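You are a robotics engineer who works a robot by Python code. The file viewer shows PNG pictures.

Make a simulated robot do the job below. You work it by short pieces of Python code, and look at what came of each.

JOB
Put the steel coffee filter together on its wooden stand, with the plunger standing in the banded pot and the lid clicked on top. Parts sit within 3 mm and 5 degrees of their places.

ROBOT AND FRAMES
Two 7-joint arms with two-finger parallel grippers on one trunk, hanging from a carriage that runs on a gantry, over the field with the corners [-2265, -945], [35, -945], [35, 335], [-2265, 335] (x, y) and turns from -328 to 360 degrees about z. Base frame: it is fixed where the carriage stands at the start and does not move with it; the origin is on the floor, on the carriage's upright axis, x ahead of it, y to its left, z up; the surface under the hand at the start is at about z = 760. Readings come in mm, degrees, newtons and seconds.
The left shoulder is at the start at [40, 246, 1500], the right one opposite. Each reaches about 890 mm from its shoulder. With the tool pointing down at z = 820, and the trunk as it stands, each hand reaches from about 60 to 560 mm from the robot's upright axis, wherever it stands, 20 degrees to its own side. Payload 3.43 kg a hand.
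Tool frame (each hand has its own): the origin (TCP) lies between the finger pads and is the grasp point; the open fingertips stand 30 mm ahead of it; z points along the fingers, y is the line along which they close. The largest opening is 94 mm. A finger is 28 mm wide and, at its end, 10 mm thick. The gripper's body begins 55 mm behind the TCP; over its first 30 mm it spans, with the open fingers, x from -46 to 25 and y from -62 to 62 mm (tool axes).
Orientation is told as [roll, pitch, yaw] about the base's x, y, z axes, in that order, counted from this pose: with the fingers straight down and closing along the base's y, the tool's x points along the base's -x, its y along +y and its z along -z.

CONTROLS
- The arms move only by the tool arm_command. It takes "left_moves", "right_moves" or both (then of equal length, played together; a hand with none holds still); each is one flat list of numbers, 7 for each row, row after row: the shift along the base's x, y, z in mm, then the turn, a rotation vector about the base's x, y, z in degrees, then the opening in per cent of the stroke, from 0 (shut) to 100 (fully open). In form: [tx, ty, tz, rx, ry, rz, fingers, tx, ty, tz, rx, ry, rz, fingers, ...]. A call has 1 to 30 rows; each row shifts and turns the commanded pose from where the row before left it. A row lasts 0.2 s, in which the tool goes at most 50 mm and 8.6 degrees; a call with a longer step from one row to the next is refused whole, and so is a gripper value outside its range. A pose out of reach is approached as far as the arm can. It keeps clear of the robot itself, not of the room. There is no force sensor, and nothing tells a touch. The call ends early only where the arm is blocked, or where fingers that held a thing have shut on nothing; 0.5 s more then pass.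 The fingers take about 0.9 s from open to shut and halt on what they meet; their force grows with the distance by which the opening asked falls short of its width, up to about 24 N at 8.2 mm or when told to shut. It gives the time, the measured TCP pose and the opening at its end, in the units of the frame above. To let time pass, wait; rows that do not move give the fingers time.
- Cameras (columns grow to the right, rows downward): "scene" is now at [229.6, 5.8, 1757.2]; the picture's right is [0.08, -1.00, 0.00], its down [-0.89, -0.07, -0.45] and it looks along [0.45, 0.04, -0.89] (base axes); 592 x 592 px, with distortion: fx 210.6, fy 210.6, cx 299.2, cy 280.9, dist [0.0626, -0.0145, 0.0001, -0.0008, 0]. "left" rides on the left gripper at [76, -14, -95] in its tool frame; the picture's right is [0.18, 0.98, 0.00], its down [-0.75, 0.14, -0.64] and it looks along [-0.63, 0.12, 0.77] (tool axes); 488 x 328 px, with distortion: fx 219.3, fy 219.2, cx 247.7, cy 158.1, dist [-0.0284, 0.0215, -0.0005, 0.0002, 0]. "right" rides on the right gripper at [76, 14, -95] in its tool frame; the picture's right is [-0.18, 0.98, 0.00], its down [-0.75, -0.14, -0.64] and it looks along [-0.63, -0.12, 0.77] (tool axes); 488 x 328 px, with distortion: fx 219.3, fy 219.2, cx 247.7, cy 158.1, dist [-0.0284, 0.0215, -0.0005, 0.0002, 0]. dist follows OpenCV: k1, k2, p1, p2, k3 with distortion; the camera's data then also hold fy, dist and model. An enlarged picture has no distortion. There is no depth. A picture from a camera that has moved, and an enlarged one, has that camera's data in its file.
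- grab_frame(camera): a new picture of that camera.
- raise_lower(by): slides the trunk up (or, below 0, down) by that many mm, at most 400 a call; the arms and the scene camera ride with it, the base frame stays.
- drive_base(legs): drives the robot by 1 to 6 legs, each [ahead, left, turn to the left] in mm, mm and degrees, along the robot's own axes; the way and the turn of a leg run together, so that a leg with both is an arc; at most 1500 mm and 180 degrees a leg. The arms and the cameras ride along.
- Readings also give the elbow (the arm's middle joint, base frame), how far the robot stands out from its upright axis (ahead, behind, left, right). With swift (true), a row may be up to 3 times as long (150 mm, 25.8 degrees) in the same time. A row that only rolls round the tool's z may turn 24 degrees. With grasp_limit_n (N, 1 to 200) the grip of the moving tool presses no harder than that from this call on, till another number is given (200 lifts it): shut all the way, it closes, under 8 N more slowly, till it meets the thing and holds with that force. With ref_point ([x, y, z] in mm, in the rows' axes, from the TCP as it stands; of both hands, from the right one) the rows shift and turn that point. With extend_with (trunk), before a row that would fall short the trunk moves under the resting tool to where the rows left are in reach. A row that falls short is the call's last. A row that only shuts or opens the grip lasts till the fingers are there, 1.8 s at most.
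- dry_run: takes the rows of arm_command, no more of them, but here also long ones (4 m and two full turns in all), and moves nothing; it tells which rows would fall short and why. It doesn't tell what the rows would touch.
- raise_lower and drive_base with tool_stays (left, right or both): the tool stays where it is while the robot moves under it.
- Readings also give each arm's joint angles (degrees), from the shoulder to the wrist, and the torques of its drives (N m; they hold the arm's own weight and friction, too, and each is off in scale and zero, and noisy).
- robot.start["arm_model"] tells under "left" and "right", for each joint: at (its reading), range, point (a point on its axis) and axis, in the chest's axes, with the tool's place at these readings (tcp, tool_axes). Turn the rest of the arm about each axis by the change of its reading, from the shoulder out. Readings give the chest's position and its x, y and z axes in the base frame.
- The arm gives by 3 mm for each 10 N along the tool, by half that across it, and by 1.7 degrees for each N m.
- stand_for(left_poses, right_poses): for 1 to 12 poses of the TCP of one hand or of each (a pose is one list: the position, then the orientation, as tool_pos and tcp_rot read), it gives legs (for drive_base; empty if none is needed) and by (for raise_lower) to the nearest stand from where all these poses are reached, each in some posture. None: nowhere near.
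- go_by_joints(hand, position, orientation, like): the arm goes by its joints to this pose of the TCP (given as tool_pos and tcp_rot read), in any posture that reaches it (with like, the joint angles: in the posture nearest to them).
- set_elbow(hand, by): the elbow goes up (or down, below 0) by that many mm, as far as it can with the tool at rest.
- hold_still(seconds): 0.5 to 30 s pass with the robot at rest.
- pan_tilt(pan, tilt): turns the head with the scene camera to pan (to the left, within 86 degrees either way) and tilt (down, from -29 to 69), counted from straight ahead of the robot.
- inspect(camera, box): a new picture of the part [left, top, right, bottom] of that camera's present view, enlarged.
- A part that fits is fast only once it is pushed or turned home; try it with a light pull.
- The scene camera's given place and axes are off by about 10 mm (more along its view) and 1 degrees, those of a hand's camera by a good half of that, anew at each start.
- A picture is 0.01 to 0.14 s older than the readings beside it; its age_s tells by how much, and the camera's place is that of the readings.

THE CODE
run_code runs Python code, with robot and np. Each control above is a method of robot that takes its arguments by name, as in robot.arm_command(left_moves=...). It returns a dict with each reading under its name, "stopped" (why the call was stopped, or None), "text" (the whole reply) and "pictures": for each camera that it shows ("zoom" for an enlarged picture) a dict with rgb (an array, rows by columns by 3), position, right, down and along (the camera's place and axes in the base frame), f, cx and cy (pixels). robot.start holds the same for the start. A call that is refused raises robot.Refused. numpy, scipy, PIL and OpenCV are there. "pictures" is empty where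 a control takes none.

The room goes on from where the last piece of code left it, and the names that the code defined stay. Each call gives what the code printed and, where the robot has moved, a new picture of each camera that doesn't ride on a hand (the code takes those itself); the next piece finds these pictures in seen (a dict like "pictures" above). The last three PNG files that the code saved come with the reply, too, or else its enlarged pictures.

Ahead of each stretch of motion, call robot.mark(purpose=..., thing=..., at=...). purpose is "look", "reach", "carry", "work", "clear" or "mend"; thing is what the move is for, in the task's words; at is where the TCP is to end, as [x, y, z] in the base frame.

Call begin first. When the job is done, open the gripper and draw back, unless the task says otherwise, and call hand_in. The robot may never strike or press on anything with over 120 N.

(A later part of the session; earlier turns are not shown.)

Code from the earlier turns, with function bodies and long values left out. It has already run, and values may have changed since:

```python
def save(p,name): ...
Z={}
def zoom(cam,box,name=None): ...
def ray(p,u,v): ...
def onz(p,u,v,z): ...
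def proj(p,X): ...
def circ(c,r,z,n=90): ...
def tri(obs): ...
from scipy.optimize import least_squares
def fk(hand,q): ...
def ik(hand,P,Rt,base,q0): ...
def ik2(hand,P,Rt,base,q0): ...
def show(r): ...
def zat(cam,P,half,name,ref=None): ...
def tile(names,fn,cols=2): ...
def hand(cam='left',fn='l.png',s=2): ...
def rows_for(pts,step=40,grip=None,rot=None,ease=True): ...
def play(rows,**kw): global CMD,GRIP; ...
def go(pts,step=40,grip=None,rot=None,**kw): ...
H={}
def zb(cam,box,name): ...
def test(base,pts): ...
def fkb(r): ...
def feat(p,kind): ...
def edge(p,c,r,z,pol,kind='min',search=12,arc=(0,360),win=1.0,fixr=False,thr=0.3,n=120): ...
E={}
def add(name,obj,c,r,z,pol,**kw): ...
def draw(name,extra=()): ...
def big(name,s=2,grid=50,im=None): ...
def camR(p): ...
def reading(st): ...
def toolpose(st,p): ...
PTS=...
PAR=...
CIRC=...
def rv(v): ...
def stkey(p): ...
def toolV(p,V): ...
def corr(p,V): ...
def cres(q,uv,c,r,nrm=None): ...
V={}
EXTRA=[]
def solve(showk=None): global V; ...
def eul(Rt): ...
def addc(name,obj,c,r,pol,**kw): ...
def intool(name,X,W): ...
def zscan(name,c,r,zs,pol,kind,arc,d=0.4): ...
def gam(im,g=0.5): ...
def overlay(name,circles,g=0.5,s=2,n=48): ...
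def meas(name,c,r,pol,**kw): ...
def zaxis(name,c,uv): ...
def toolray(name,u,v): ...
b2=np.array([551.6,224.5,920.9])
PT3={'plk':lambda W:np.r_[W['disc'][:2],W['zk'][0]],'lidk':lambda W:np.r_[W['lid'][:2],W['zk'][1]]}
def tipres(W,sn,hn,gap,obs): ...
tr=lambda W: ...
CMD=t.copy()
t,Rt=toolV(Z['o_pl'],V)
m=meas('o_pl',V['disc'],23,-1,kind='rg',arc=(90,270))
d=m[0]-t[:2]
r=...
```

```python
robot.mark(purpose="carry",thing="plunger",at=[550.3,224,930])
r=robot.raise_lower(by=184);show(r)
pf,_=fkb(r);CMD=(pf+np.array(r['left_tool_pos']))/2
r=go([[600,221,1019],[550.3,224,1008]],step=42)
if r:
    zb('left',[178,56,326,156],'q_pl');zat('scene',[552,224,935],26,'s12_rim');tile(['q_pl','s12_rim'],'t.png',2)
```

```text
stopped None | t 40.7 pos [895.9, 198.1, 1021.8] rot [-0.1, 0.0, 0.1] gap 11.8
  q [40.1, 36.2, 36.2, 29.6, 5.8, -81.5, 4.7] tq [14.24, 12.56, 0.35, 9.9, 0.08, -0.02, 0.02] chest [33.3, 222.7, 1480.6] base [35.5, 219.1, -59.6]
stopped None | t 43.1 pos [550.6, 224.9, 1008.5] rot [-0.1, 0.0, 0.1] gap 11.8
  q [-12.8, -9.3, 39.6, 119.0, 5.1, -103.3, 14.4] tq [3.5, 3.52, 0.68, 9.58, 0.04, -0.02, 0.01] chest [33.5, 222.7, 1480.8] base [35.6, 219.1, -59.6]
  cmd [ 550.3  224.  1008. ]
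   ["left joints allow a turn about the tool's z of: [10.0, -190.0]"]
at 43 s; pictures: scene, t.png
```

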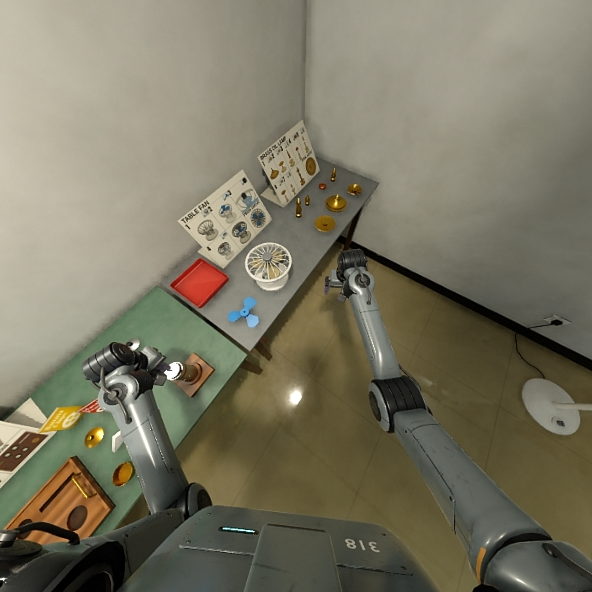

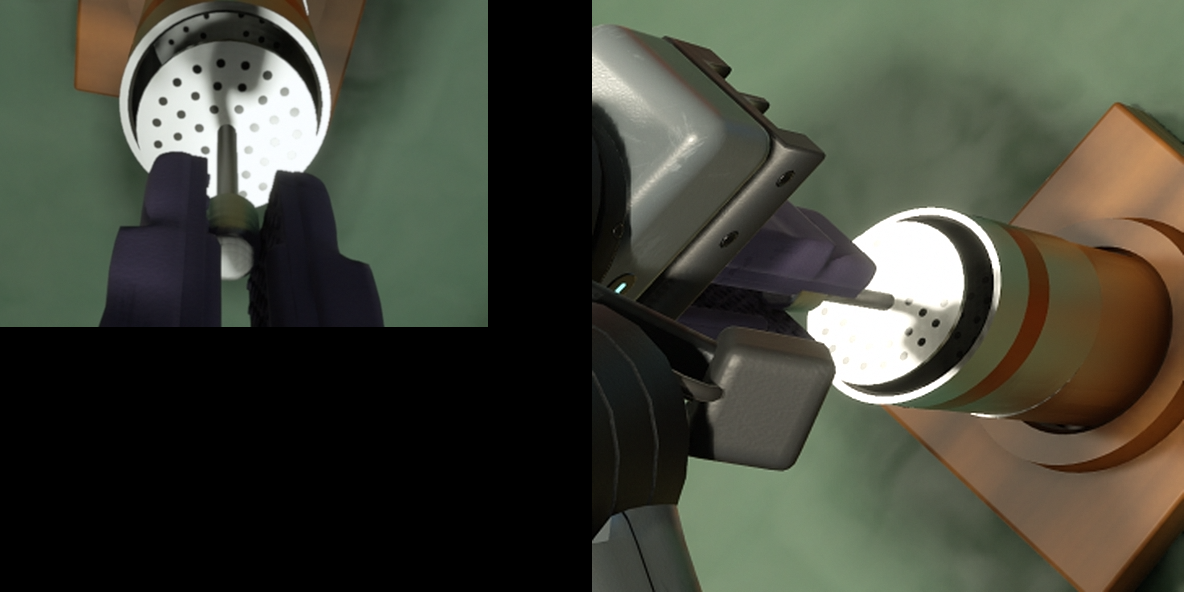

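```python
zb('left',[178,46,326,146],'q_pl2')
t,Rt=toolV(Z['q_pl2'],V);din=intool('p_pl',V['disc'],V);hd=t+Rt@din;print(t,eul(Rt),din,hd)
addc('p_pl','disc',V['disc'],23,-1,kind='rg',arc=(90,270))
addc('q_pl2','band2',V['band2'],28,-1,kind='min',arc=(50,310));addc('q_pl2','hd',hd,23,-1,kind='min',arc=(100,260))
addc('s12_rim','band2',V['band2'],28,-1,kind='min',arc=(100,310));addc('s12_rim','hd',hd,23,-1,kind='min',arc=(130,280));addc('s12_rim','ringin',V['ringin'],30.5,1,kind='b',arc=(130,290))
PAR['hd']=(hd,[20]*3);CIRC['hd']=lambda V:(V['hd'],V['Rdisc'][0])
EXTRA.append(lambda W:(intool('p_pl',W['disc'],W)-intool('q_pl2',W['hd'],W))/0.3)
solve(['hd','band2','disc','lid','zk','ztab','cam_left'])
t,Rt=toolV(Z['q_pl2'],V);print(t,eul(Rt),intool('q_pl2',V['hd'],V),V['band2']-V['hd'],V['band2']-t)
print('disc bottom',zscan('s10_pl',V['disc'],23,np.arange(755,761.5,.1),-1,'gray',(140,200),d=0.2))
for n,uv in (('s9_rim',(962-592,345)),('s9_rim',(985-592,292))):
    q=corr(Z[n],V);s=least_squares(lambda z:cres(q,np.array([uv]),np.r_[V['band2'][:2],z],25),[850]);print(n,s.x,V['band2'][2]-s.x)
print(zscan('s9_rim',V['band2'],25,np.arange(845,860,.1),-1,'gray',(-10,50),d=0.2))
```

```text
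[ 550.74  225.46 1008.64] [-0.08 -0.    0.05] [-1.9  -0.45 76.64] [552.65 224.91 932.  ]
p_pl disc [895.98 199.05  23.  ] 108 0.129
q_pl2 band2 [551.09 224.77  28.  ] 101 0.055
q_pl2 hd [552.12 225.37  23.  ] 98 0.074
s12_rim band2 [551.99 223.79  28.  ] 98 0.075
s12_rim hd [552.68 224.56  23.  ] 100 0.087
s12_rim ringin [551.32 224.9   30.5 ] 118 0.076
  res l_stand c1 [-1.22  0.18]
ztab [760.53] +- [1.02]
cam_left [-0.94 -1.09 -1.99 -0.15  0.47  0.34] +- [0.36 0.19 0.79 0.06 0.06 0.06]
disc [896.37 198.68 762.09] +- [0.43 0.26 0.82]
lid [858.05 289.98 767.76] +- [0.43 0.27 0.82]
band2 [551.15 223.97 921.69] +- [0.38 0.24 0.84]
zk [818.34 790.69] +- [0.9 0.9]
hd [552.11 224.62 932.09] +- [0.39 0.24 0.89]
[ 550.73  224.79 1008.57] [-0.12 -0.03  0.05] [-1.34 -0.01 76.48] [ -0.95  -0.65 -10.4 ] [  0.43  -0.82 -86.88]
disc bottom (761.4, 14.1)
s9_rim [850.4] [71.29]
s9_rim [850.98] [70.71]
(851.7, 15.9)
at 43 s; pictures: 200_zoom.png
```

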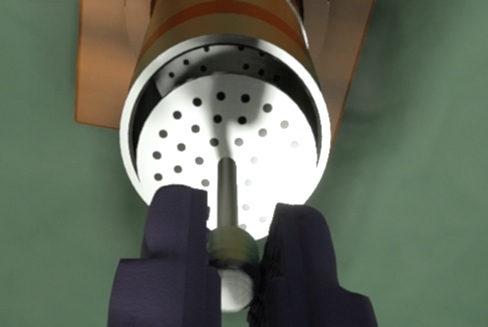

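```python
r=play([[-0.4,-0.3,-6,0,0,0,0],[0,0,-9,0,0,0,0],[0,0,-13,0,0,0,0],[0,0,-15,0,0,0,0],[0,0,-10,0,0,0,0]])
zb('left',[160,66,344,190],'r_pl')
t,Rt=toolV(Z['r_pl'],V);m=meas('r_pl',V['band2'],28,-1,kind='min',arc=(0,360));d=m[0]-t[:2];print(t,eul(Rt),m,d)
zat('scene',[552,224,925],22,'s13_rim')
tile([overlay('r_pl',[(np.r_[m[0],V['band2'][2]],28,(255,0,0))],0.7,2),'s13_rim'],'t.png')
```

```text
stopped None | t 44.4 pos [551.4, 224.1, 956.8] rot [-0.1, 0.0, 0.1] gap 11.8
  q [-12.8, -10.4, 39.9, 111.2, 5.3, -94.8, 13.6] tq [3.29, 2.65, 0.29, 9.54, 0.01, 0.15, 0.05] chest [33.3, 222.7, 1480.8] base [35.6, 219.1, -59.6]
  cmd [549.9 223.7 955. ]
   ["left joints allow a turn about the tool's z of: [70.0, -200.0]"]
[550.44 224.41 956.51] [-0.08  0.01  0.06] (array([551.13, 224.31]), 65, np.float64(0.064)) [ 0.69 -0.1 ]
at 44 s; pictures: scene, t.png
```

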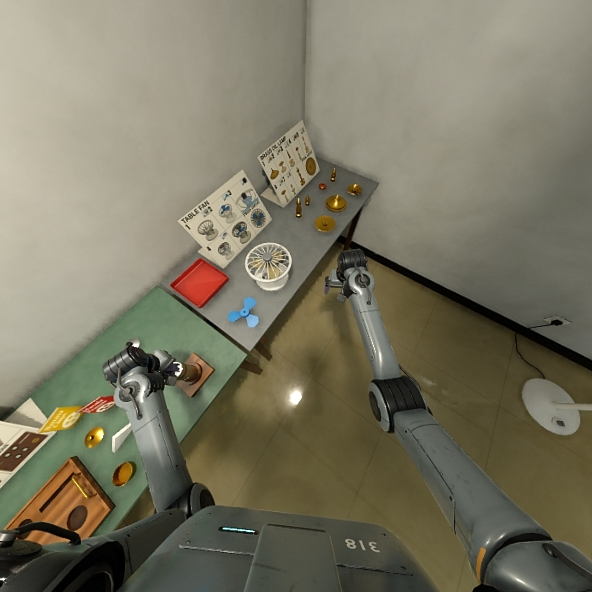

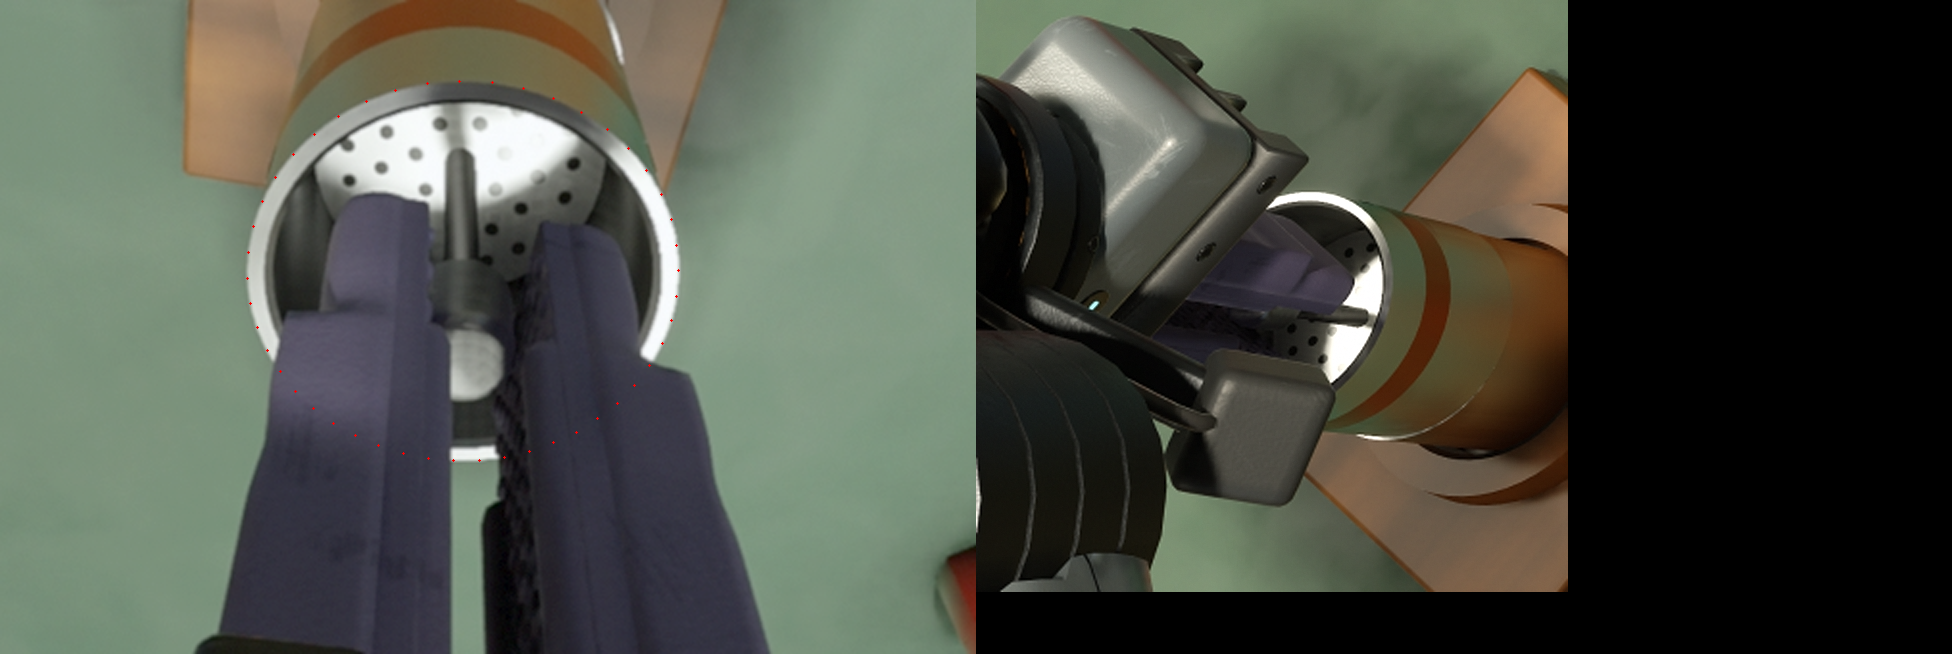

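```python
r=play([[0,0,-8,0,0,0,0],[0,0,-9,0,0,0,0],[0,0,-6,0,0,0,0],[0,0,-3.2,0,0,0,0]])
zb('left',[150,76,354,213],'s_pl')
t,Rt=toolV(Z['s_pl'],V);m=meas('s_pl',V['band2'],28,-1,kind='min',arc=(0,360));d=m[0]-t[:2];print(t,eul(Rt),m,d)
zat('scene',[552,224,925],22,'s14_rim')
tile([overlay('s_pl',[(np.r_[m[0],V['band2'][2]],28,(255,0,0))],0.6,2),'s14_rim'],'t.png')
```

```text
stopped None | t 45.5 pos [549.8, 223.9, 930.2] rot [-0.1, 0.0, 0.1] gap 11.8
  q [-12.3, -10.7, 40.3, 107.2, 5.3, -90.8, 13.1] tq [3.17, 2.81, 0.04, 9.0, 0.06, 0.24, 0.09] chest [33.4, 222.7, 1480.9] base [35.6, 219.1, -59.6]
  cmd [549.9 223.7 928.8]
   ["left joints allow a turn about the tool's z of: [250.0, -210.0]"]
[550.07 224.15 931.15] [-0.13 -0.07  0.04] (array([551.31, 223.78]), 51, np.float64(0.061)) [ 1.23 -0.37]
at 46 s; pictures: scene, t.png
```

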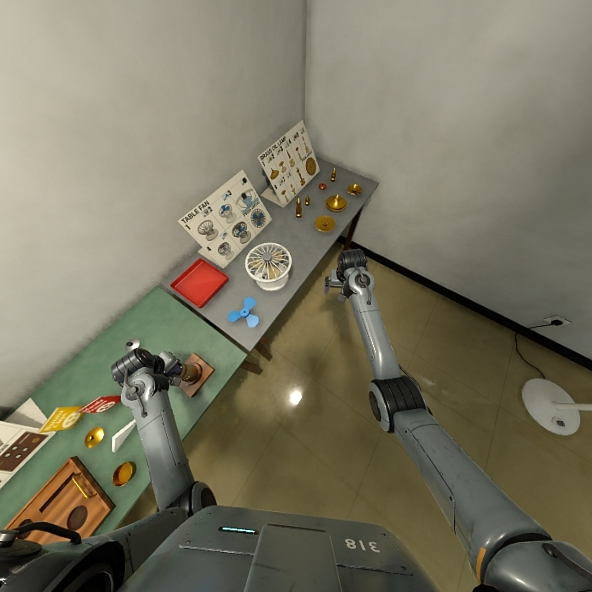

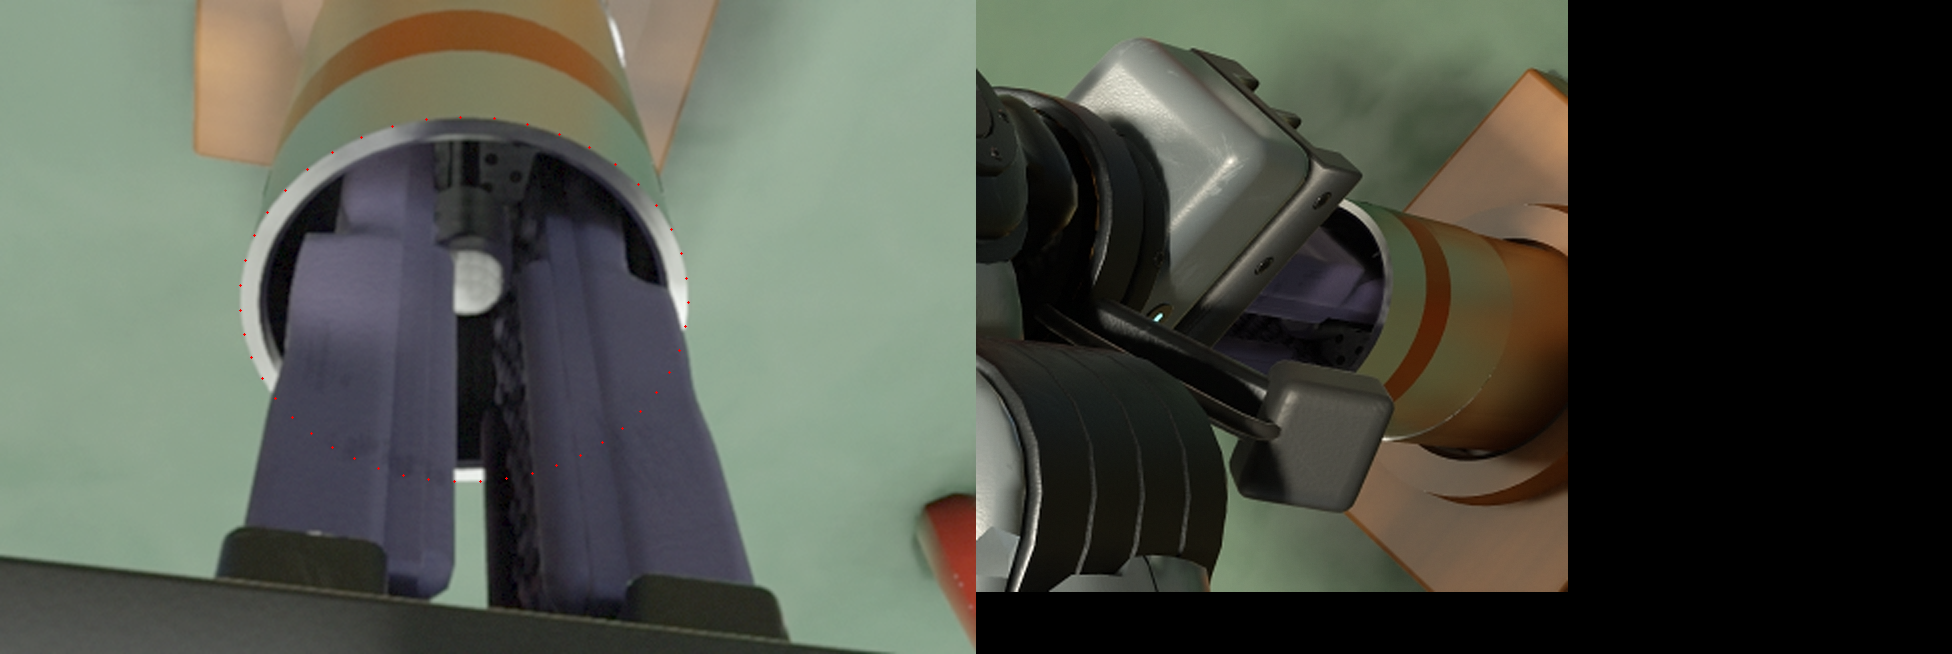

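```python
robot.mark(purpose="clear",thing="plunger",at=[550.5,224,963])
r=play([[0,0,0,0,0,0,16.8]])
if 13.5<r['left_finger_gap']<17.5:
    r=play([[0.4,0,6,0,0,0,16.8],[0,0,12,0,0,0,16.8],[0,0,16,0,0,0,16.8]])
zb('left',[160,66,344,190],'t_pl');zat('scene',[552,224,925],22,'s15_rim')
t,Rt=toolV(Z['t_pl'],V);m=meas('t_pl',V['band2'],28,-1,kind='min',arc=(0,360));print(t,m)
tile([overlay('t_pl',[(np.r_[m[0],V['band2'][2]],28,(255,0,0)),(np.r_[m[0],V['band2'][2]-12],6,(255,0,0)),(np.r_[m[0],V['band2'][2]-67.5],23,(0,255,0))],0.7,2,30),'s15_rim'],'t.png')
```

```text
stopped None | t 46.3 pos [549.3, 224.1, 929.9] rot [-0.1, 0.0, 0.1] gap 16.3
  q [-12.3, -10.7, 40.3, 107.0, 5.3, -90.7, 13.1] tq [3.79, 2.68, 0.42, 9.65, -0.01, 0.13, 0.01] chest [33.3, 222.7, 1480.7] base [35.6, 219.1, -59.6]
  cmd [549.9 223.7 928.8]
   ["left joints allow a turn about the tool's z of: [250.0, -210.0]"]
stopped None | t 47.2 pos [550.0, 224.7, 964.0] rot [-0.1, -0.1, 0.0] gap 16.3
  q [-13.0, -10.4, 39.8, 112.6, 5.5, -96.0, 13.5] tq [3.69, 3.4, 0.51, 9.28, 0.02, -0.02, 0.05] chest [33.4, 222.7, 1480.8] base [35.6, 219.1, -59.6]
  cmd [550.3 223.7 962.8]
   ["left joints allow a turn about the tool's z of: [60.0, -200.0]"]
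[549.67 225.48 963.91] (array([551.01, 224.72]), 57, np.float64(0.061))
at 47 s; pictures: scene, t.png
```

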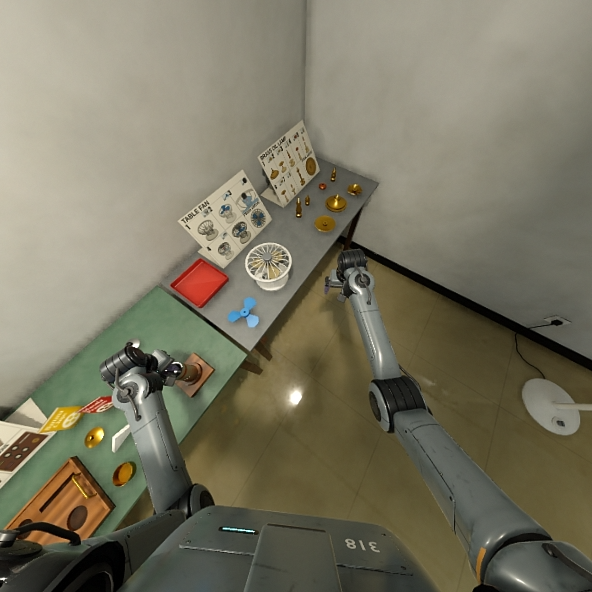

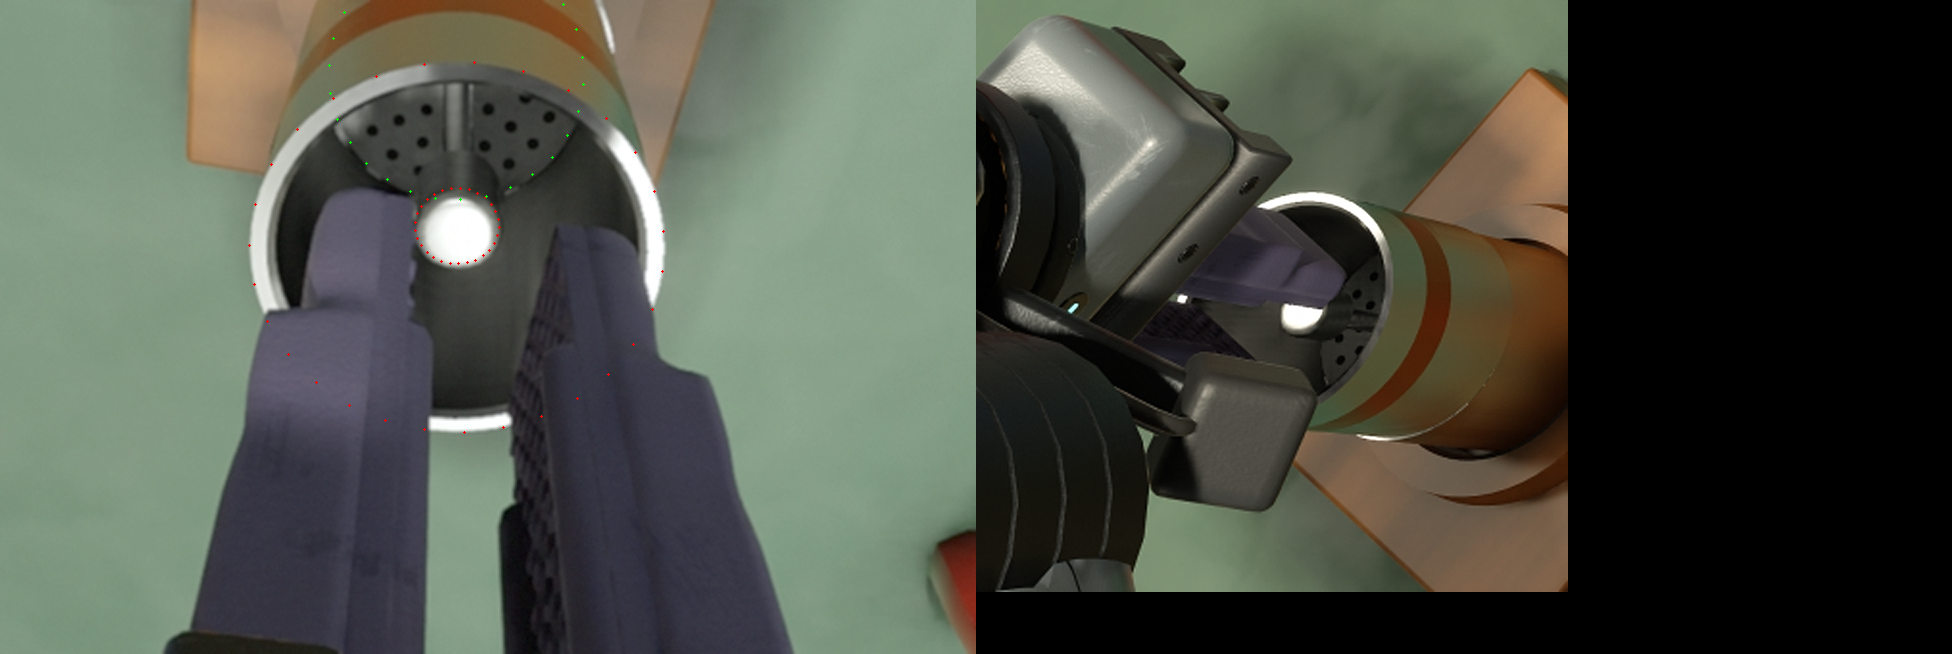

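```python
l=V['lid']
for n,arc in (('n_lid',(150,320)),('s10_lid',(120,280)),('r_lid',(150,300))):
    q=corr(Z[n],V);x,uv,sd=edge(q,l,8.2,774,1,kind='gray',search=2.5,arc=arc)
    s=least_squares(lambda y:cres(q,uv,np.r_[l[:2],y[0]],y[1]),[774,8]);print(n,s.x,len(uv))
print('flange bottom',zscan('r_lid',l,29,np.arange(761,766.8,.1),-1,'gray',(180,270),d=0.2),zscan('s10_lid',l,29,np.arange(761,766.8,.1),-1,'gray',(170,250),d=0.2),l)
robot.mark(purpose="reach",thing="lid",at=[858,290,805])
CMD=np.array([549.9,224.7,963.9])
r=go([[600,235,968],[858,290,966]],step=42,grip=42)
if r:
    r=robot.raise_lower(by=-136);show(r);CMD[2]-=136
    zb('left',[178,56,326,156],'u_lid');zat('scene',[858,290,785],20,'s16_lid');zat('scene',[552,224,880],32,'s16_stand');tile(['u_lid','s16_lid','s16_stand'],'t.png',3)
```

```text
n_lid [774.03   8.27] 106
s10_lid [773.27   7.98] 120
r_lid [773.9    8.04] 93
flange bottom (764.9, 10.3) (764.8, 22.8) [858.05 289.98 767.76]
stopped None | t 49.5 pos [857.9, 287.7, 966.3] rot [-0.2, 0.1, -0.1] gap 40.1
  q [23.9, 32.4, 50.8, 42.1, 0.8, -81.7, 1.3] tq [10.43, 15.33, 0.82, 9.68, 0.07, 0.0, 0.08] chest [33.3, 222.7, 1480.8] base [35.6, 219.1, -59.6]
  cmd [858. 290. 966.]
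   ["left joints allow a turn about the tool's z of: [230.0, -220.0]"]
stopped None | t 51.7 pos [859.1, 289.9, 830.5] rot [-0.1, -0.1, 0.0] gap 40.1
  q [23.8, 32.2, 50.9, 42.6, 1.6, -81.9, 0.6] tq [11.24, 15.83, 0.06, 9.2, 0.04, 0.14, 0.0] chest [33.3, 221.5, 1344.1] base [35.6, 219.1, -59.6]
at 52 s; pictures: scene, t.png
```

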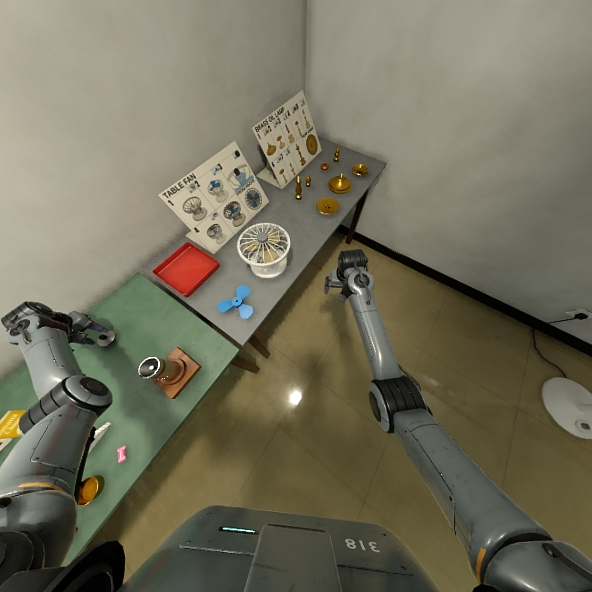

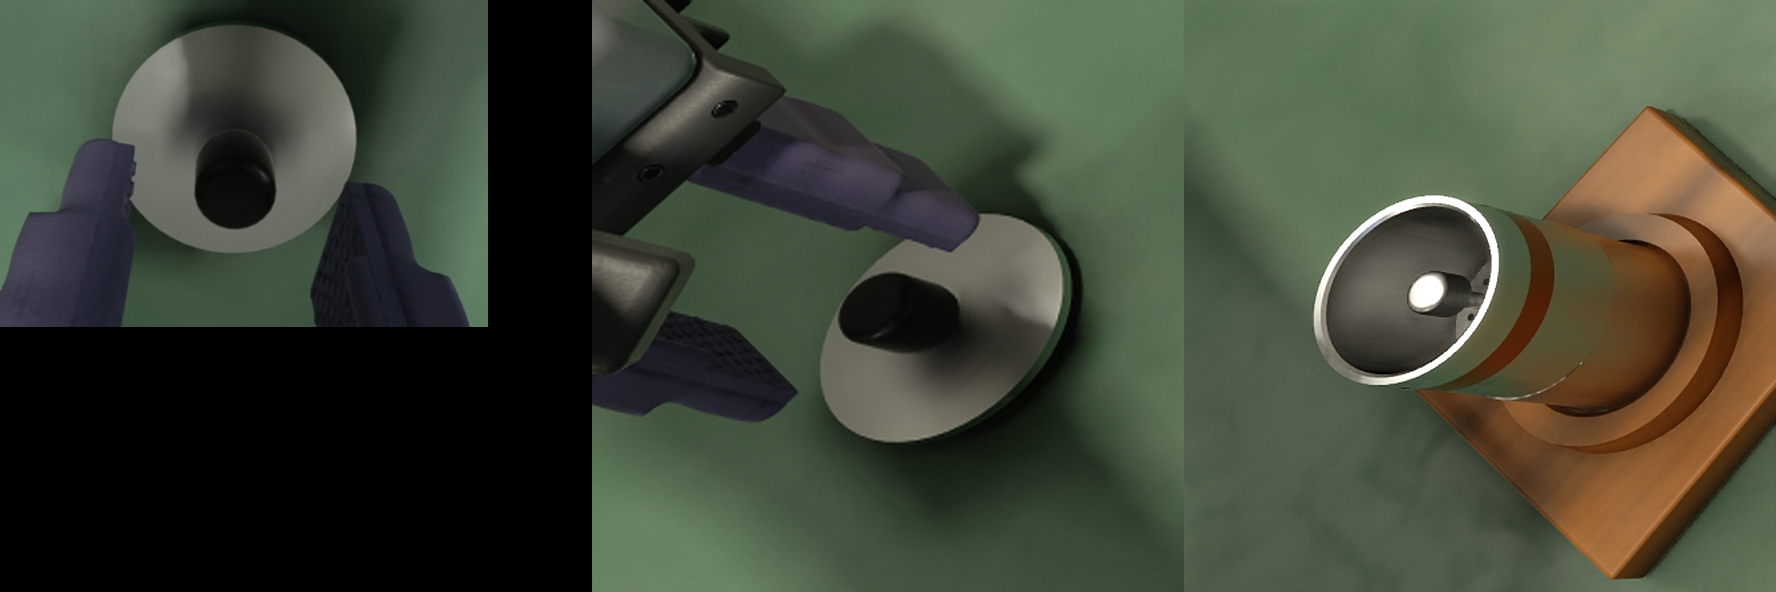

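```python
addc('u_lid','lid',V['lid'],29,-1,kind='rg');addc('s16_lid','lid',V['lid'],29,-1,kind='rg')
addc('s16_stand','ringin',V['ringin'],30.5,1,kind='b',arc=(130,290));addc('s16_stand','band3',V['band2'],28,-1,kind='min')
PAR['band3']=(V['band2'],[20]*3);CIRC['band3']=lambda V:(V['band3'],V['R'][0])
EXTRA.append(lambda W:(W['band3']-W['band2'])/[1,1,0.1])
tr2=lambda W:tipres(W,'s16_lid','u_lid',40.1,[((1,1),(798-592,392)),((1,-1),(951-592,253))]);print(tr2(V)*.4);EXTRA.append(tr2)
solve(['band3','band2','ringin','lid','zk','cam_left'])
t,Rt=toolV(Z['u_lid'],V);print(t,eul(Rt),V['lid']-t)
d=np.r_[V['lid'][:2],V['lid'][2]+6.1+1.7+30]-t;print(d)
CMD=t.copy()
if np.linalg.norm(d[:2])<3:
    r=play([[0.5*d[0],0.6*d[1],d[2]*0.4,0,0,0,32],[0,0,d[2]*0.4,0,0,0,32],[0,0,d[2]*0.2,0,0,0,32]])
    if r:
        zb('left',[168,56,336,169],'v_lid')
        t,Rt=toolV(Z['v_lid'],V);m=meas('v_lid',V['lid'],29,-1,kind='rg',arc=(100,260));print(t,m,m[0]-t[:2],'tip over knob base',t[2]-30-V['lid'][2]-6.1)
```

```text
u_lid lid [857.58 290.3   29.  ] 86 0.108
s16_lid lid [858.3  290.16  29.  ] 107 0.082
s16_stand ringin [550.43 225.11  30.5 ] 120 0.076
s16_stand band3 [551.18 223.96  28.  ] 108 0.079
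[-0.04  0.51 -0.25  0.36]
  res l_stand c1 [-1.24  0.17]
ringin [550.41 224.96 800.88] +- [0.33 0.21 0.81]
cam_left [-0.91 -1.13 -2.   -0.16  0.48  0.33] +- [0.32 0.19 0.76 0.06 0.06 0.05]
lid [857.79 289.98 768.09] +- [0.36 0.24 0.77]
band2 [551.08 223.94 921.77] +- [0.34 0.23 0.8 ]
zk [818.58 790.99] +- [0.86 0.85]
band3 [551.17 223.81 921.78] +- [0.38 0.27 0.81]
[858.65 288.82 830.03] [-0.1  -0.06  0.03] [ -0.86   1.17 -61.95]
[ -0.86   1.17 -24.15]
stopped None | t 52.6 pos [859.2, 291.9, 806.5] rot [-0.1, 0.1, 0.0] gap 30.2
  q [25.5, 34.0, 50.2, 34.8, 1.4, -76.4, 0.6] tq [10.53, 15.22, 0.43, 9.67, -0.04, 0.01, 0.02] chest [33.1, 221.6, 1344.1] base [35.6, 219.1, -59.6]
  cmd [858.22 289.52 805.89]
   ["left joints allow a turn about the tool's z of: [210.0, -210.0]"]
[858.43 290.87 806.76] (array([858.4 , 290.36]), 97, np.float64(0.076)) [-0.04 -0.52] tip over knob base 2.573832452563261
at 53 s; pictures: scene, 232_zoom.png
```

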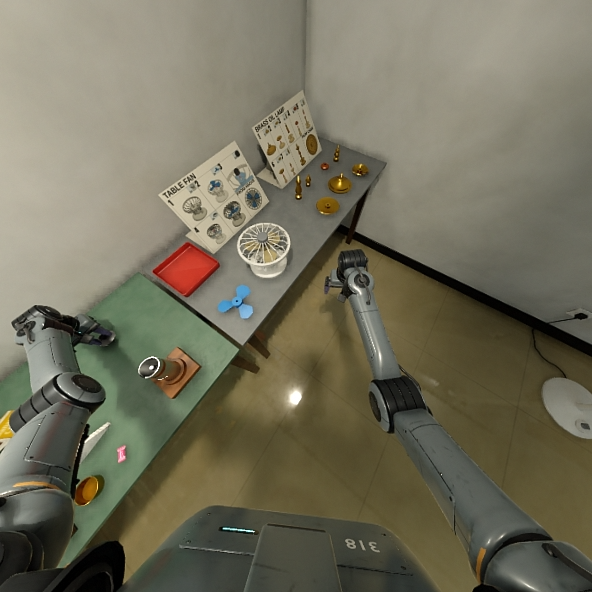

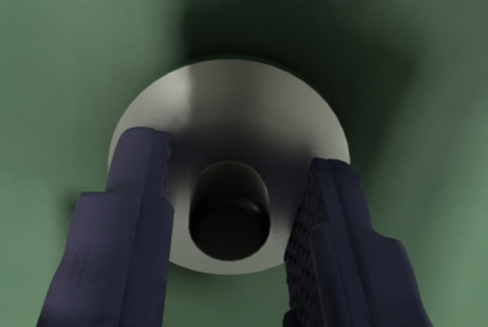

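```python
r=play([[0,0,0,0,0,0,0]],grasp_limit_n=200)
zb('left',[168,56,336,169],'w_lid')
assert 13<r['left_finger_gap']<18
robot.mark(purpose="carry",thing="lid",at=[551.2,223.8,964])
r=robot.raise_lower(by=177);show(r)
pf,_=fkb(r);CMD=(pf+np.array(r['left_tool_pos']))/2
r=go([[590,232,982],[551.2,223.8,974]],step=42)
if r:
    zb('left',[168,56,336,169],'x_lid');zb('left',[190,52,312,134],'x_lid2');zat('scene',[552,224,915],24,'s17_rim');tile(['w_lid','x_lid','x_lid2','s17_rim'],'t.png',2)
```

```text
stopped None | t 53.4 pos [858.3, 290.0, 807.4] rot [-0.1, 0.0, 0.0] gap 16.5
  q [25.3, 33.7, 50.3, 35.4, 1.4, -76.7, 0.6] tq [11.13, 15.81, 0.09, 9.03, -0.01, 0.06, 0.05] chest [33.1, 221.6, 1344.1] base [35.6, 219.1, -59.6]
  cmd [858.22 289.52 805.89]
   ["left joints allow a turn about the tool's z of: [210.0, -210.0]"]
stopped None | t 56.1 pos [857.4, 290.5, 983.0] rot [-0.1, 0.0, 0.0] gap 16.5
  q [25.6, 34.0, 50.1, 34.7, 1.5, -76.3, 0.5] tq [10.89, 15.29, 0.1, 9.48, 0.07, -0.07, 0.07] chest [34.5, 223.3, 1521.8] base [35.5, 219.1, -59.6]
stopped None | t 58.4 pos [552.4, 224.4, 975.0] rot [-0.1, -0.1, 0.0] gap 16.5
  q [-12.5, -10.3, 39.2, 107.4, 9.0, -91.2, 10.6] tq [3.71, 2.58, 0.5, 9.59, -0.08, -0.05, 0.01] chest [34.5, 223.3, 1521.8] base [35.6, 219.1, -59.6]
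  cmd [551.2 223.8 974. ]
   ["left joints allow a turn about the tool's z of: [250.0, -210.0]"]
at 58 s; pictures: scene, t.png
```

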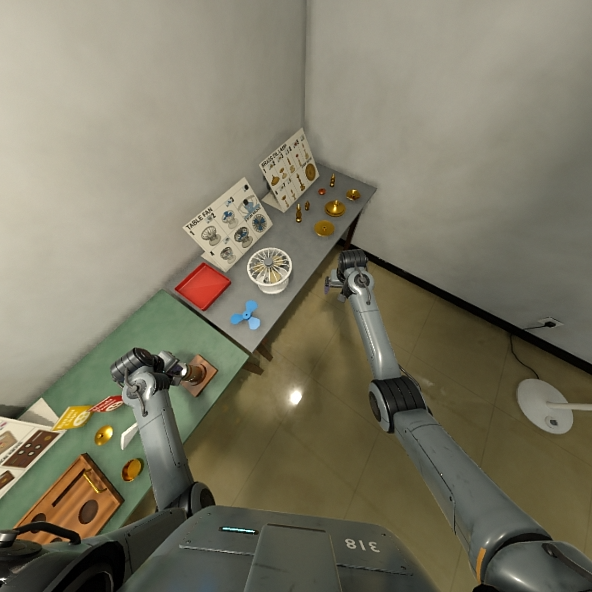

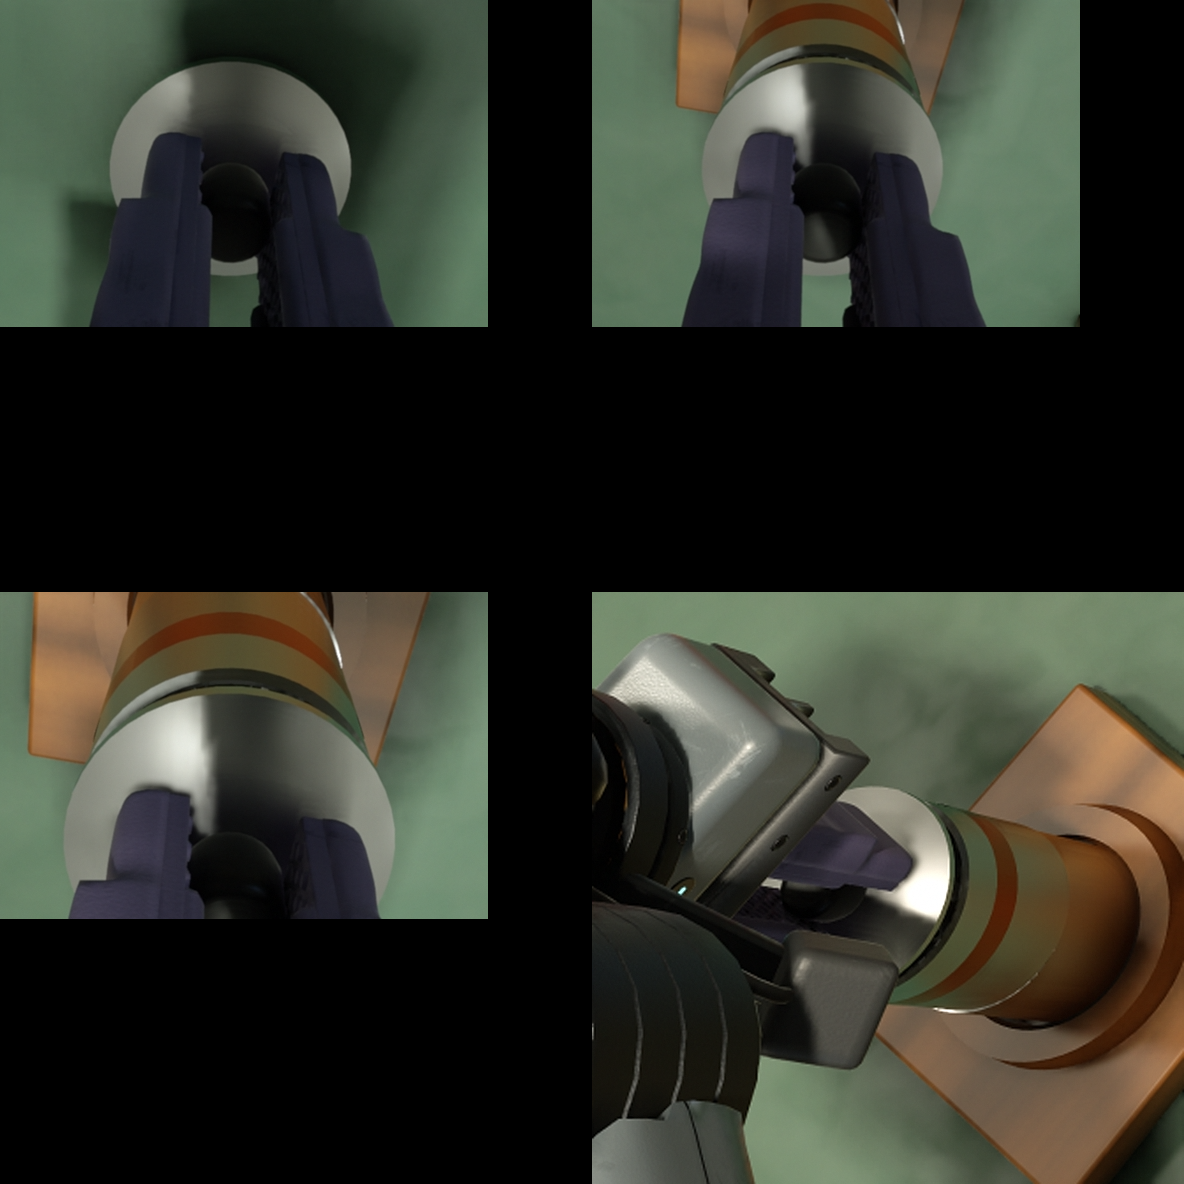

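```python
addc('v_lid','lid',V['lid'],29,-1,kind='rg',arc=(100,260))
PAR['lidw']=(V['lid'],[20]*3);CIRC['lidw']=lambda V:(V['lidw'],V['Rlid'][0]);addc('w_lid','lidw',V['lid'],29,-1,kind='rg',arc=(70,290))
t,Rt=toolV(Z['x_lid'],V);hl=t+Rt@intool('w_lid',V['lid'],V);print(t,eul(Rt),hl)
PAR['hl']=(hl,[20]*3);CIRC['hl']=lambda V:(V['hl'],V['Rlid'][0])
addc('x_lid2','hl',hl,29,-1,kind='b',arc=(70,290),thr=0.15)
addc('s17_rim','hl',hl,29,-1,kind='b',arc=(140,310))
CIRC['b3m1']=lambda V:(V['band3']+[0,0,V['bandz'][0]-70],V['bandz'][2]);CIRC['b3m2']=lambda V:(V['band3']+[0,0,V['bandz'][1]-70],V['bandz'][2])
for n,arc in (('x_lid2',(130,240)),('s17_rim',(140,270))):
    addc(n,'b3m1',*CIRC['b3m1'](V),-1,kind='rg',arc=arc,search=2);addc(n,'b3m2',*CIRC['b3m2'](V),1,kind='rg',arc=arc,search=2)
addc('s17_rim','ringin',V['ringin'],30.5,1,kind='b',arc=(130,290))
EXTRA.append(lambda W:np.r_[(intool('w_lid',W['lidw'],W)-intool('x_lid',W['hl'],W))/0.2,(W['lidw']-W['lid'])/[0.5,1,0.1],intool('x_lid',W['hl'],W)[1]/0.3])
solve(['band3','hl','ringin','lid','lidw','cam_left'])
t,Rt=toolV(Z['x_lid'],V);print(t,eul(Rt),intool('x_lid',V['hl'],V),V['band3']-V['hl'])
tile([draw('x_lid2'),draw('s17_rim')],'t.png')
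```

```text
v_lid lid [858.4  290.36  29.  ] 97 0.076
w_lid lidw [857.74 290.16  29.  ] 91 0.093
[551.52 224.25 975.1 ] [-0.1  -0.06  0.04] [552.11 223.99 936.44]
x_lid2 hl [552.26 224.21  29.  ] 99 0.045
s17_rim hl [550.32 223.74  29.  ] 45 0.138
x_lid2 b3m1 [552.23 224.33  28.11] 113 0.04
x_lid2 b3m2 [552.18 224.34  28.11] 120 0.042
s17_rim b3m1 [551.54 223.85  28.11] 120 0.073
s17_rim b3m2 [551.57 223.9   28.11] 120 0.07
s17_rim ringin [550.88 224.99  30.5 ] 71 0.087
  res s17_rim hl 0.26 0.37
  res l_stand c1 [-1.18  0.16]
ringin [550.55 225.08 800.87] +- [0.32 0.2  0.81]
cam_left [-0.79 -1.14 -1.91 -0.21  0.48  0.33] +- [0.31 0.18 0.75 0.06 0.06 0.05]
lid [857.9  290.04 768.09] +- [0.33 0.21 0.75]
band3 [551.27 223.83 922.27] +- [0.34 0.22 0.79]
lidw [857.76 290.15 768.1 ] +- [0.44 0.43 0.76]
hl [551.48 223.84 935.4 ] +- [0.33 0.22 0.83]
[550.89 223.91 973.94] [-0.13 -0.14  0.04] [-0.5   0.03 38.55] [ -0.21  -0.01 -13.13]
at 58 s; pictures: t.png
```

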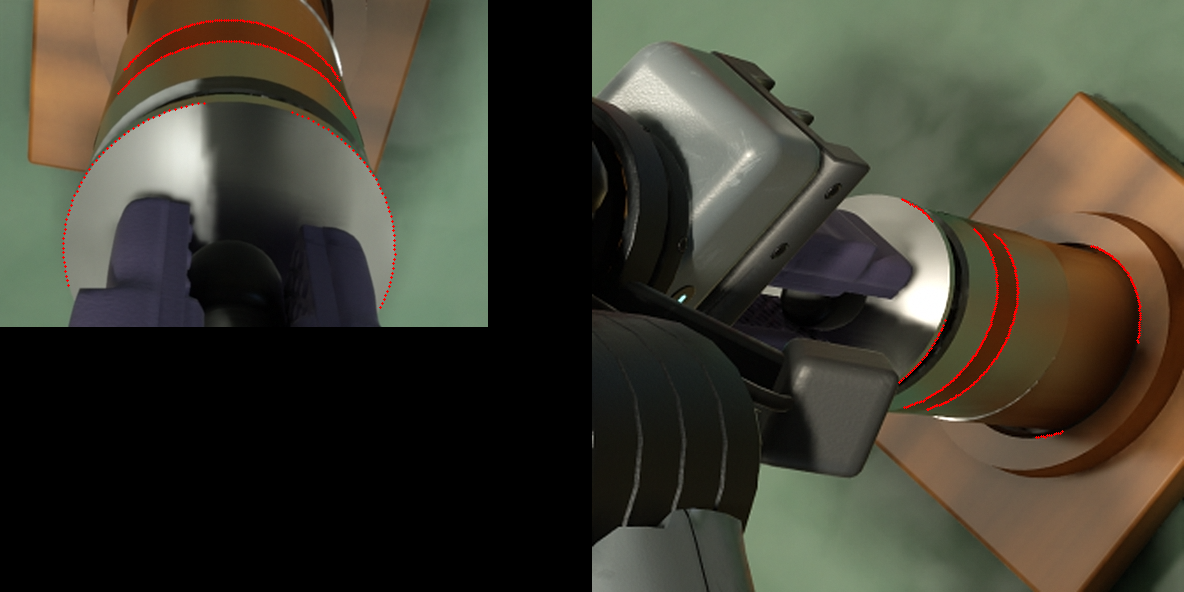

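```python
del E[('s17_rim','hl')]
solve(['band3','hl','ringin'])
t,Rt=toolV(Z['x_lid'],V);lin=intool('x_lid',V['hl'],V);d=V['band3']-V['hl'];print(t,eul(Rt),lin,d)
def lidstate(tag):
    zb('left',[168,46,336,159],tag);zat('scene',[552,224,905],24,tag+'_s')
    t,Rt=toolV(Z[tag],V);hl=t+Rt@lin
    print(' tool',t,eul(Rt),'lid edge over rim',round(hl[2]-V['band3'][2],2))
    print(' lid',hl,meas(tag,hl,29,-1,kind='b',arc=(70,290),thr=0.15),'band',meas(tag,*CIRC['b3m2'](V),1,kind='rg',arc=(130,240)))
    print(' scene band',meas(tag+'_s',*CIRC['b3m2'](V),1,kind='rg',arc=(140,270),search=4),'ring',meas(tag+'_s',V['ringin'],30.5,1,kind='b',arc=(130,290)))
if np.linalg.norm(d[:2])<0.9:
    r=play([[0,0,-4,0,0,0,0],[0,0,-3.5,0,0,0,0],[0,0,-2.5,0,0,0,0],[0,0,-2.5,0,0,0,0]])
    lidstate('y1');tile([big('y1'),'y1_s'],'t.png')
```

```text
res l_stand c1 [-1.22  0.2 ]
ringin [550.51 225.04 800.92] +- [0.32 0.2  0.81]
band3 [551.37 223.95 921.73] +- [0.34 0.22 0.8 ]
hl [551.36 223.79 936.63] +- [0.33 0.22 0.86]
[550.81 223.87 974.85] [-0.11 -0.02  0.04] [-0.55 -0.   38.22] [  0.01   0.16 -14.89]
stopped None | t 59.3 pos [552.1, 224.4, 963.7] rot [-0.1, 0.0, 0.0] gap 16.5
  q [-12.1, -10.4, 39.4, 105.5, 8.9, -89.6, 10.4] tq [3.23, 2.64, 0.75, 7.54, -0.02, 0.25, -0.05] chest [34.6, 223.4, 1522.0] base [35.5, 219.1, -59.6]
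  cmd [551.2 223.8 961.5]
   ["left joints allow a turn about the tool's z of: [250.0, -220.0]"]
 tool [551.56 223.87 963.83] [-0.09  0.03 -0.02] lid edge over rim 3.87
 lid [552.08 223.8  925.6 ] (array([552.07, 223.76]), 99, np.float64(0.046)) band (array([551.9, 224.2]), 120, np.float64(0.049))
 scene band (array([551.14, 223.72]), 115, np.float64(0.075)) ring (array([550.31, 225.04]), 69, np.float64(0.082))
at 59 s; pictures: scene, t.png
```

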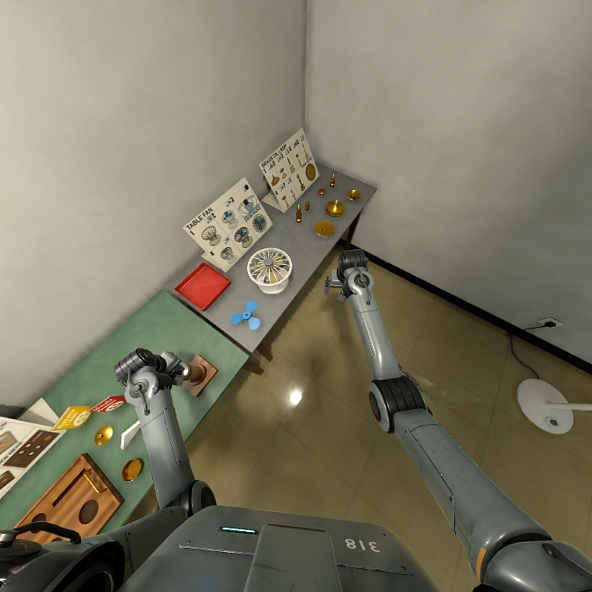

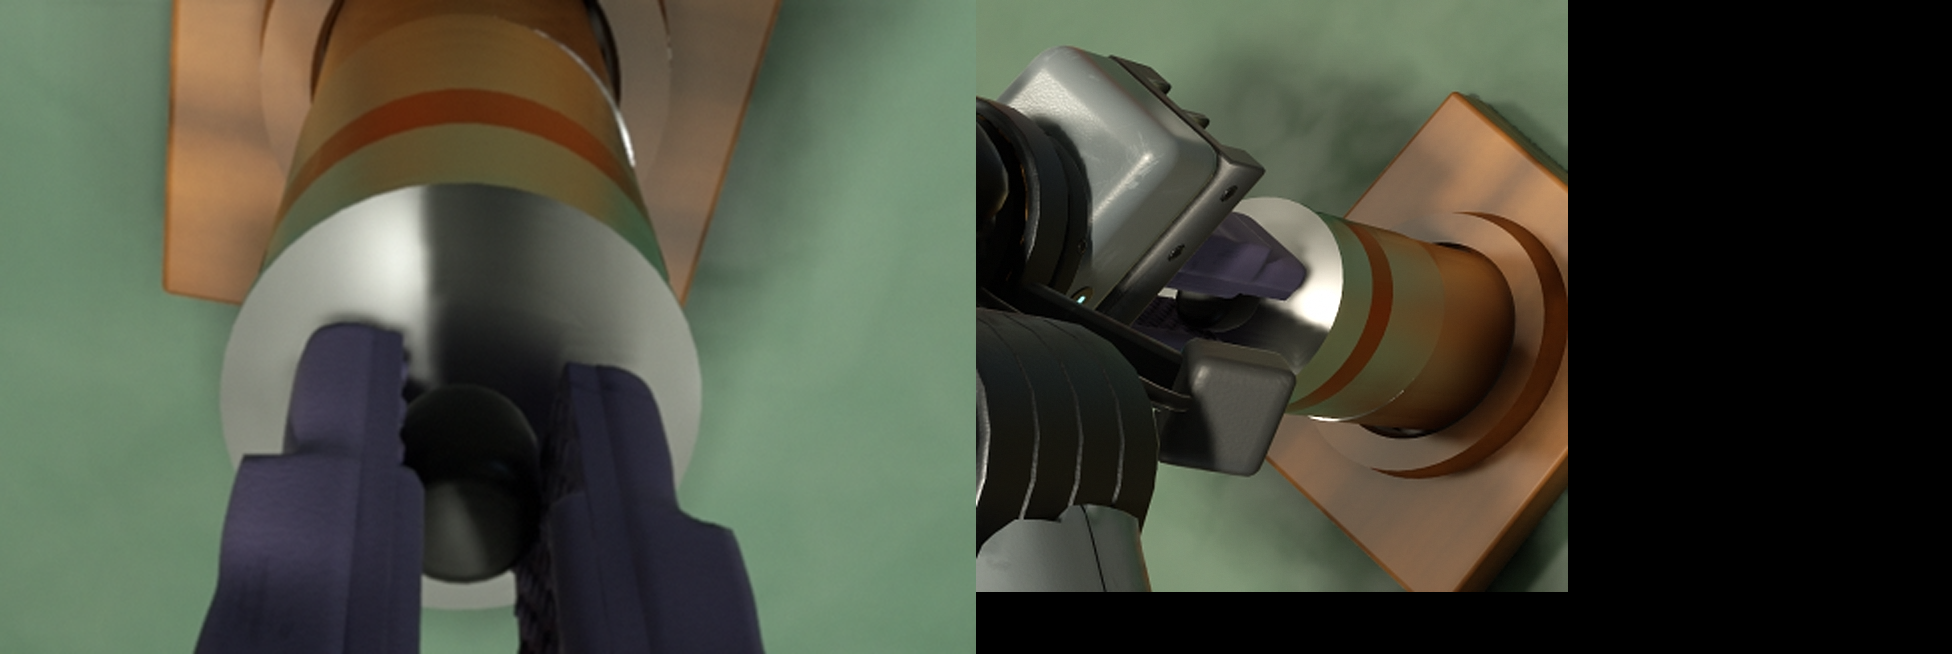

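```python
robot.mark(purpose="work",thing="lid",at=[551.4,223.9,962])
r=play([[0,0,-2.5,0,0,0,0],[0,0,-2.5,0,0,0,0],[0,0,-2,0,0,0,0],[0,0,0,0,0,0,0]])
lidstate('y2');tile([big('y2'),'y2_s'],'t.png')
def lidz(tag):
    # lid's top edge against the band, both in the scene picture
    m=meas(tag+'_s',*CIRC['b3m2'](V),1,kind='rg',arc=(140,270),search=4)[0]
    return zscan(tag+'_s',m,29,np.arange(920,935,.05),-1,'b',(185,260),d=0.2)[0]-V['band3'][2]
print(lidz('y1'),lidz('y2'))
```

```text
stopped None | t 60.2 pos [553.2, 223.2, 963.5] rot [-0.1, 0.0, 0.0] gap 16.5
  q [-12.0, -10.3, 39.5, 105.1, 9.0, -89.3, 10.4] tq [0.83, 0.42, 0.13, 2.73, -0.08, 0.95, 0.03] chest [34.9, 223.5, 1522.1] base [35.5, 219.1, -59.6]
  cmd [551.2 223.8 954.5]
   ["left joints allow a turn about the tool's z of: [260.0, -230.0]"]
 tool [552.98 223.85 963.  ] [-0.06 -0.04  0.06] lid edge over rim 3.05
 lid [553.56 223.81 924.78] (array([553.5 , 223.84]), 99, np.float64(0.061)) band (array([553.17, 223.91]), 118, np.float64(0.066))
 scene band (array([552.6 , 223.29]), 114, np.float64(0.072)) ring (array([550.24, 224.94]), 68, np.float64(0.084))
3.5676666100180228 3.4676666100181137
at 60 s; pictures: scene, t.png
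```

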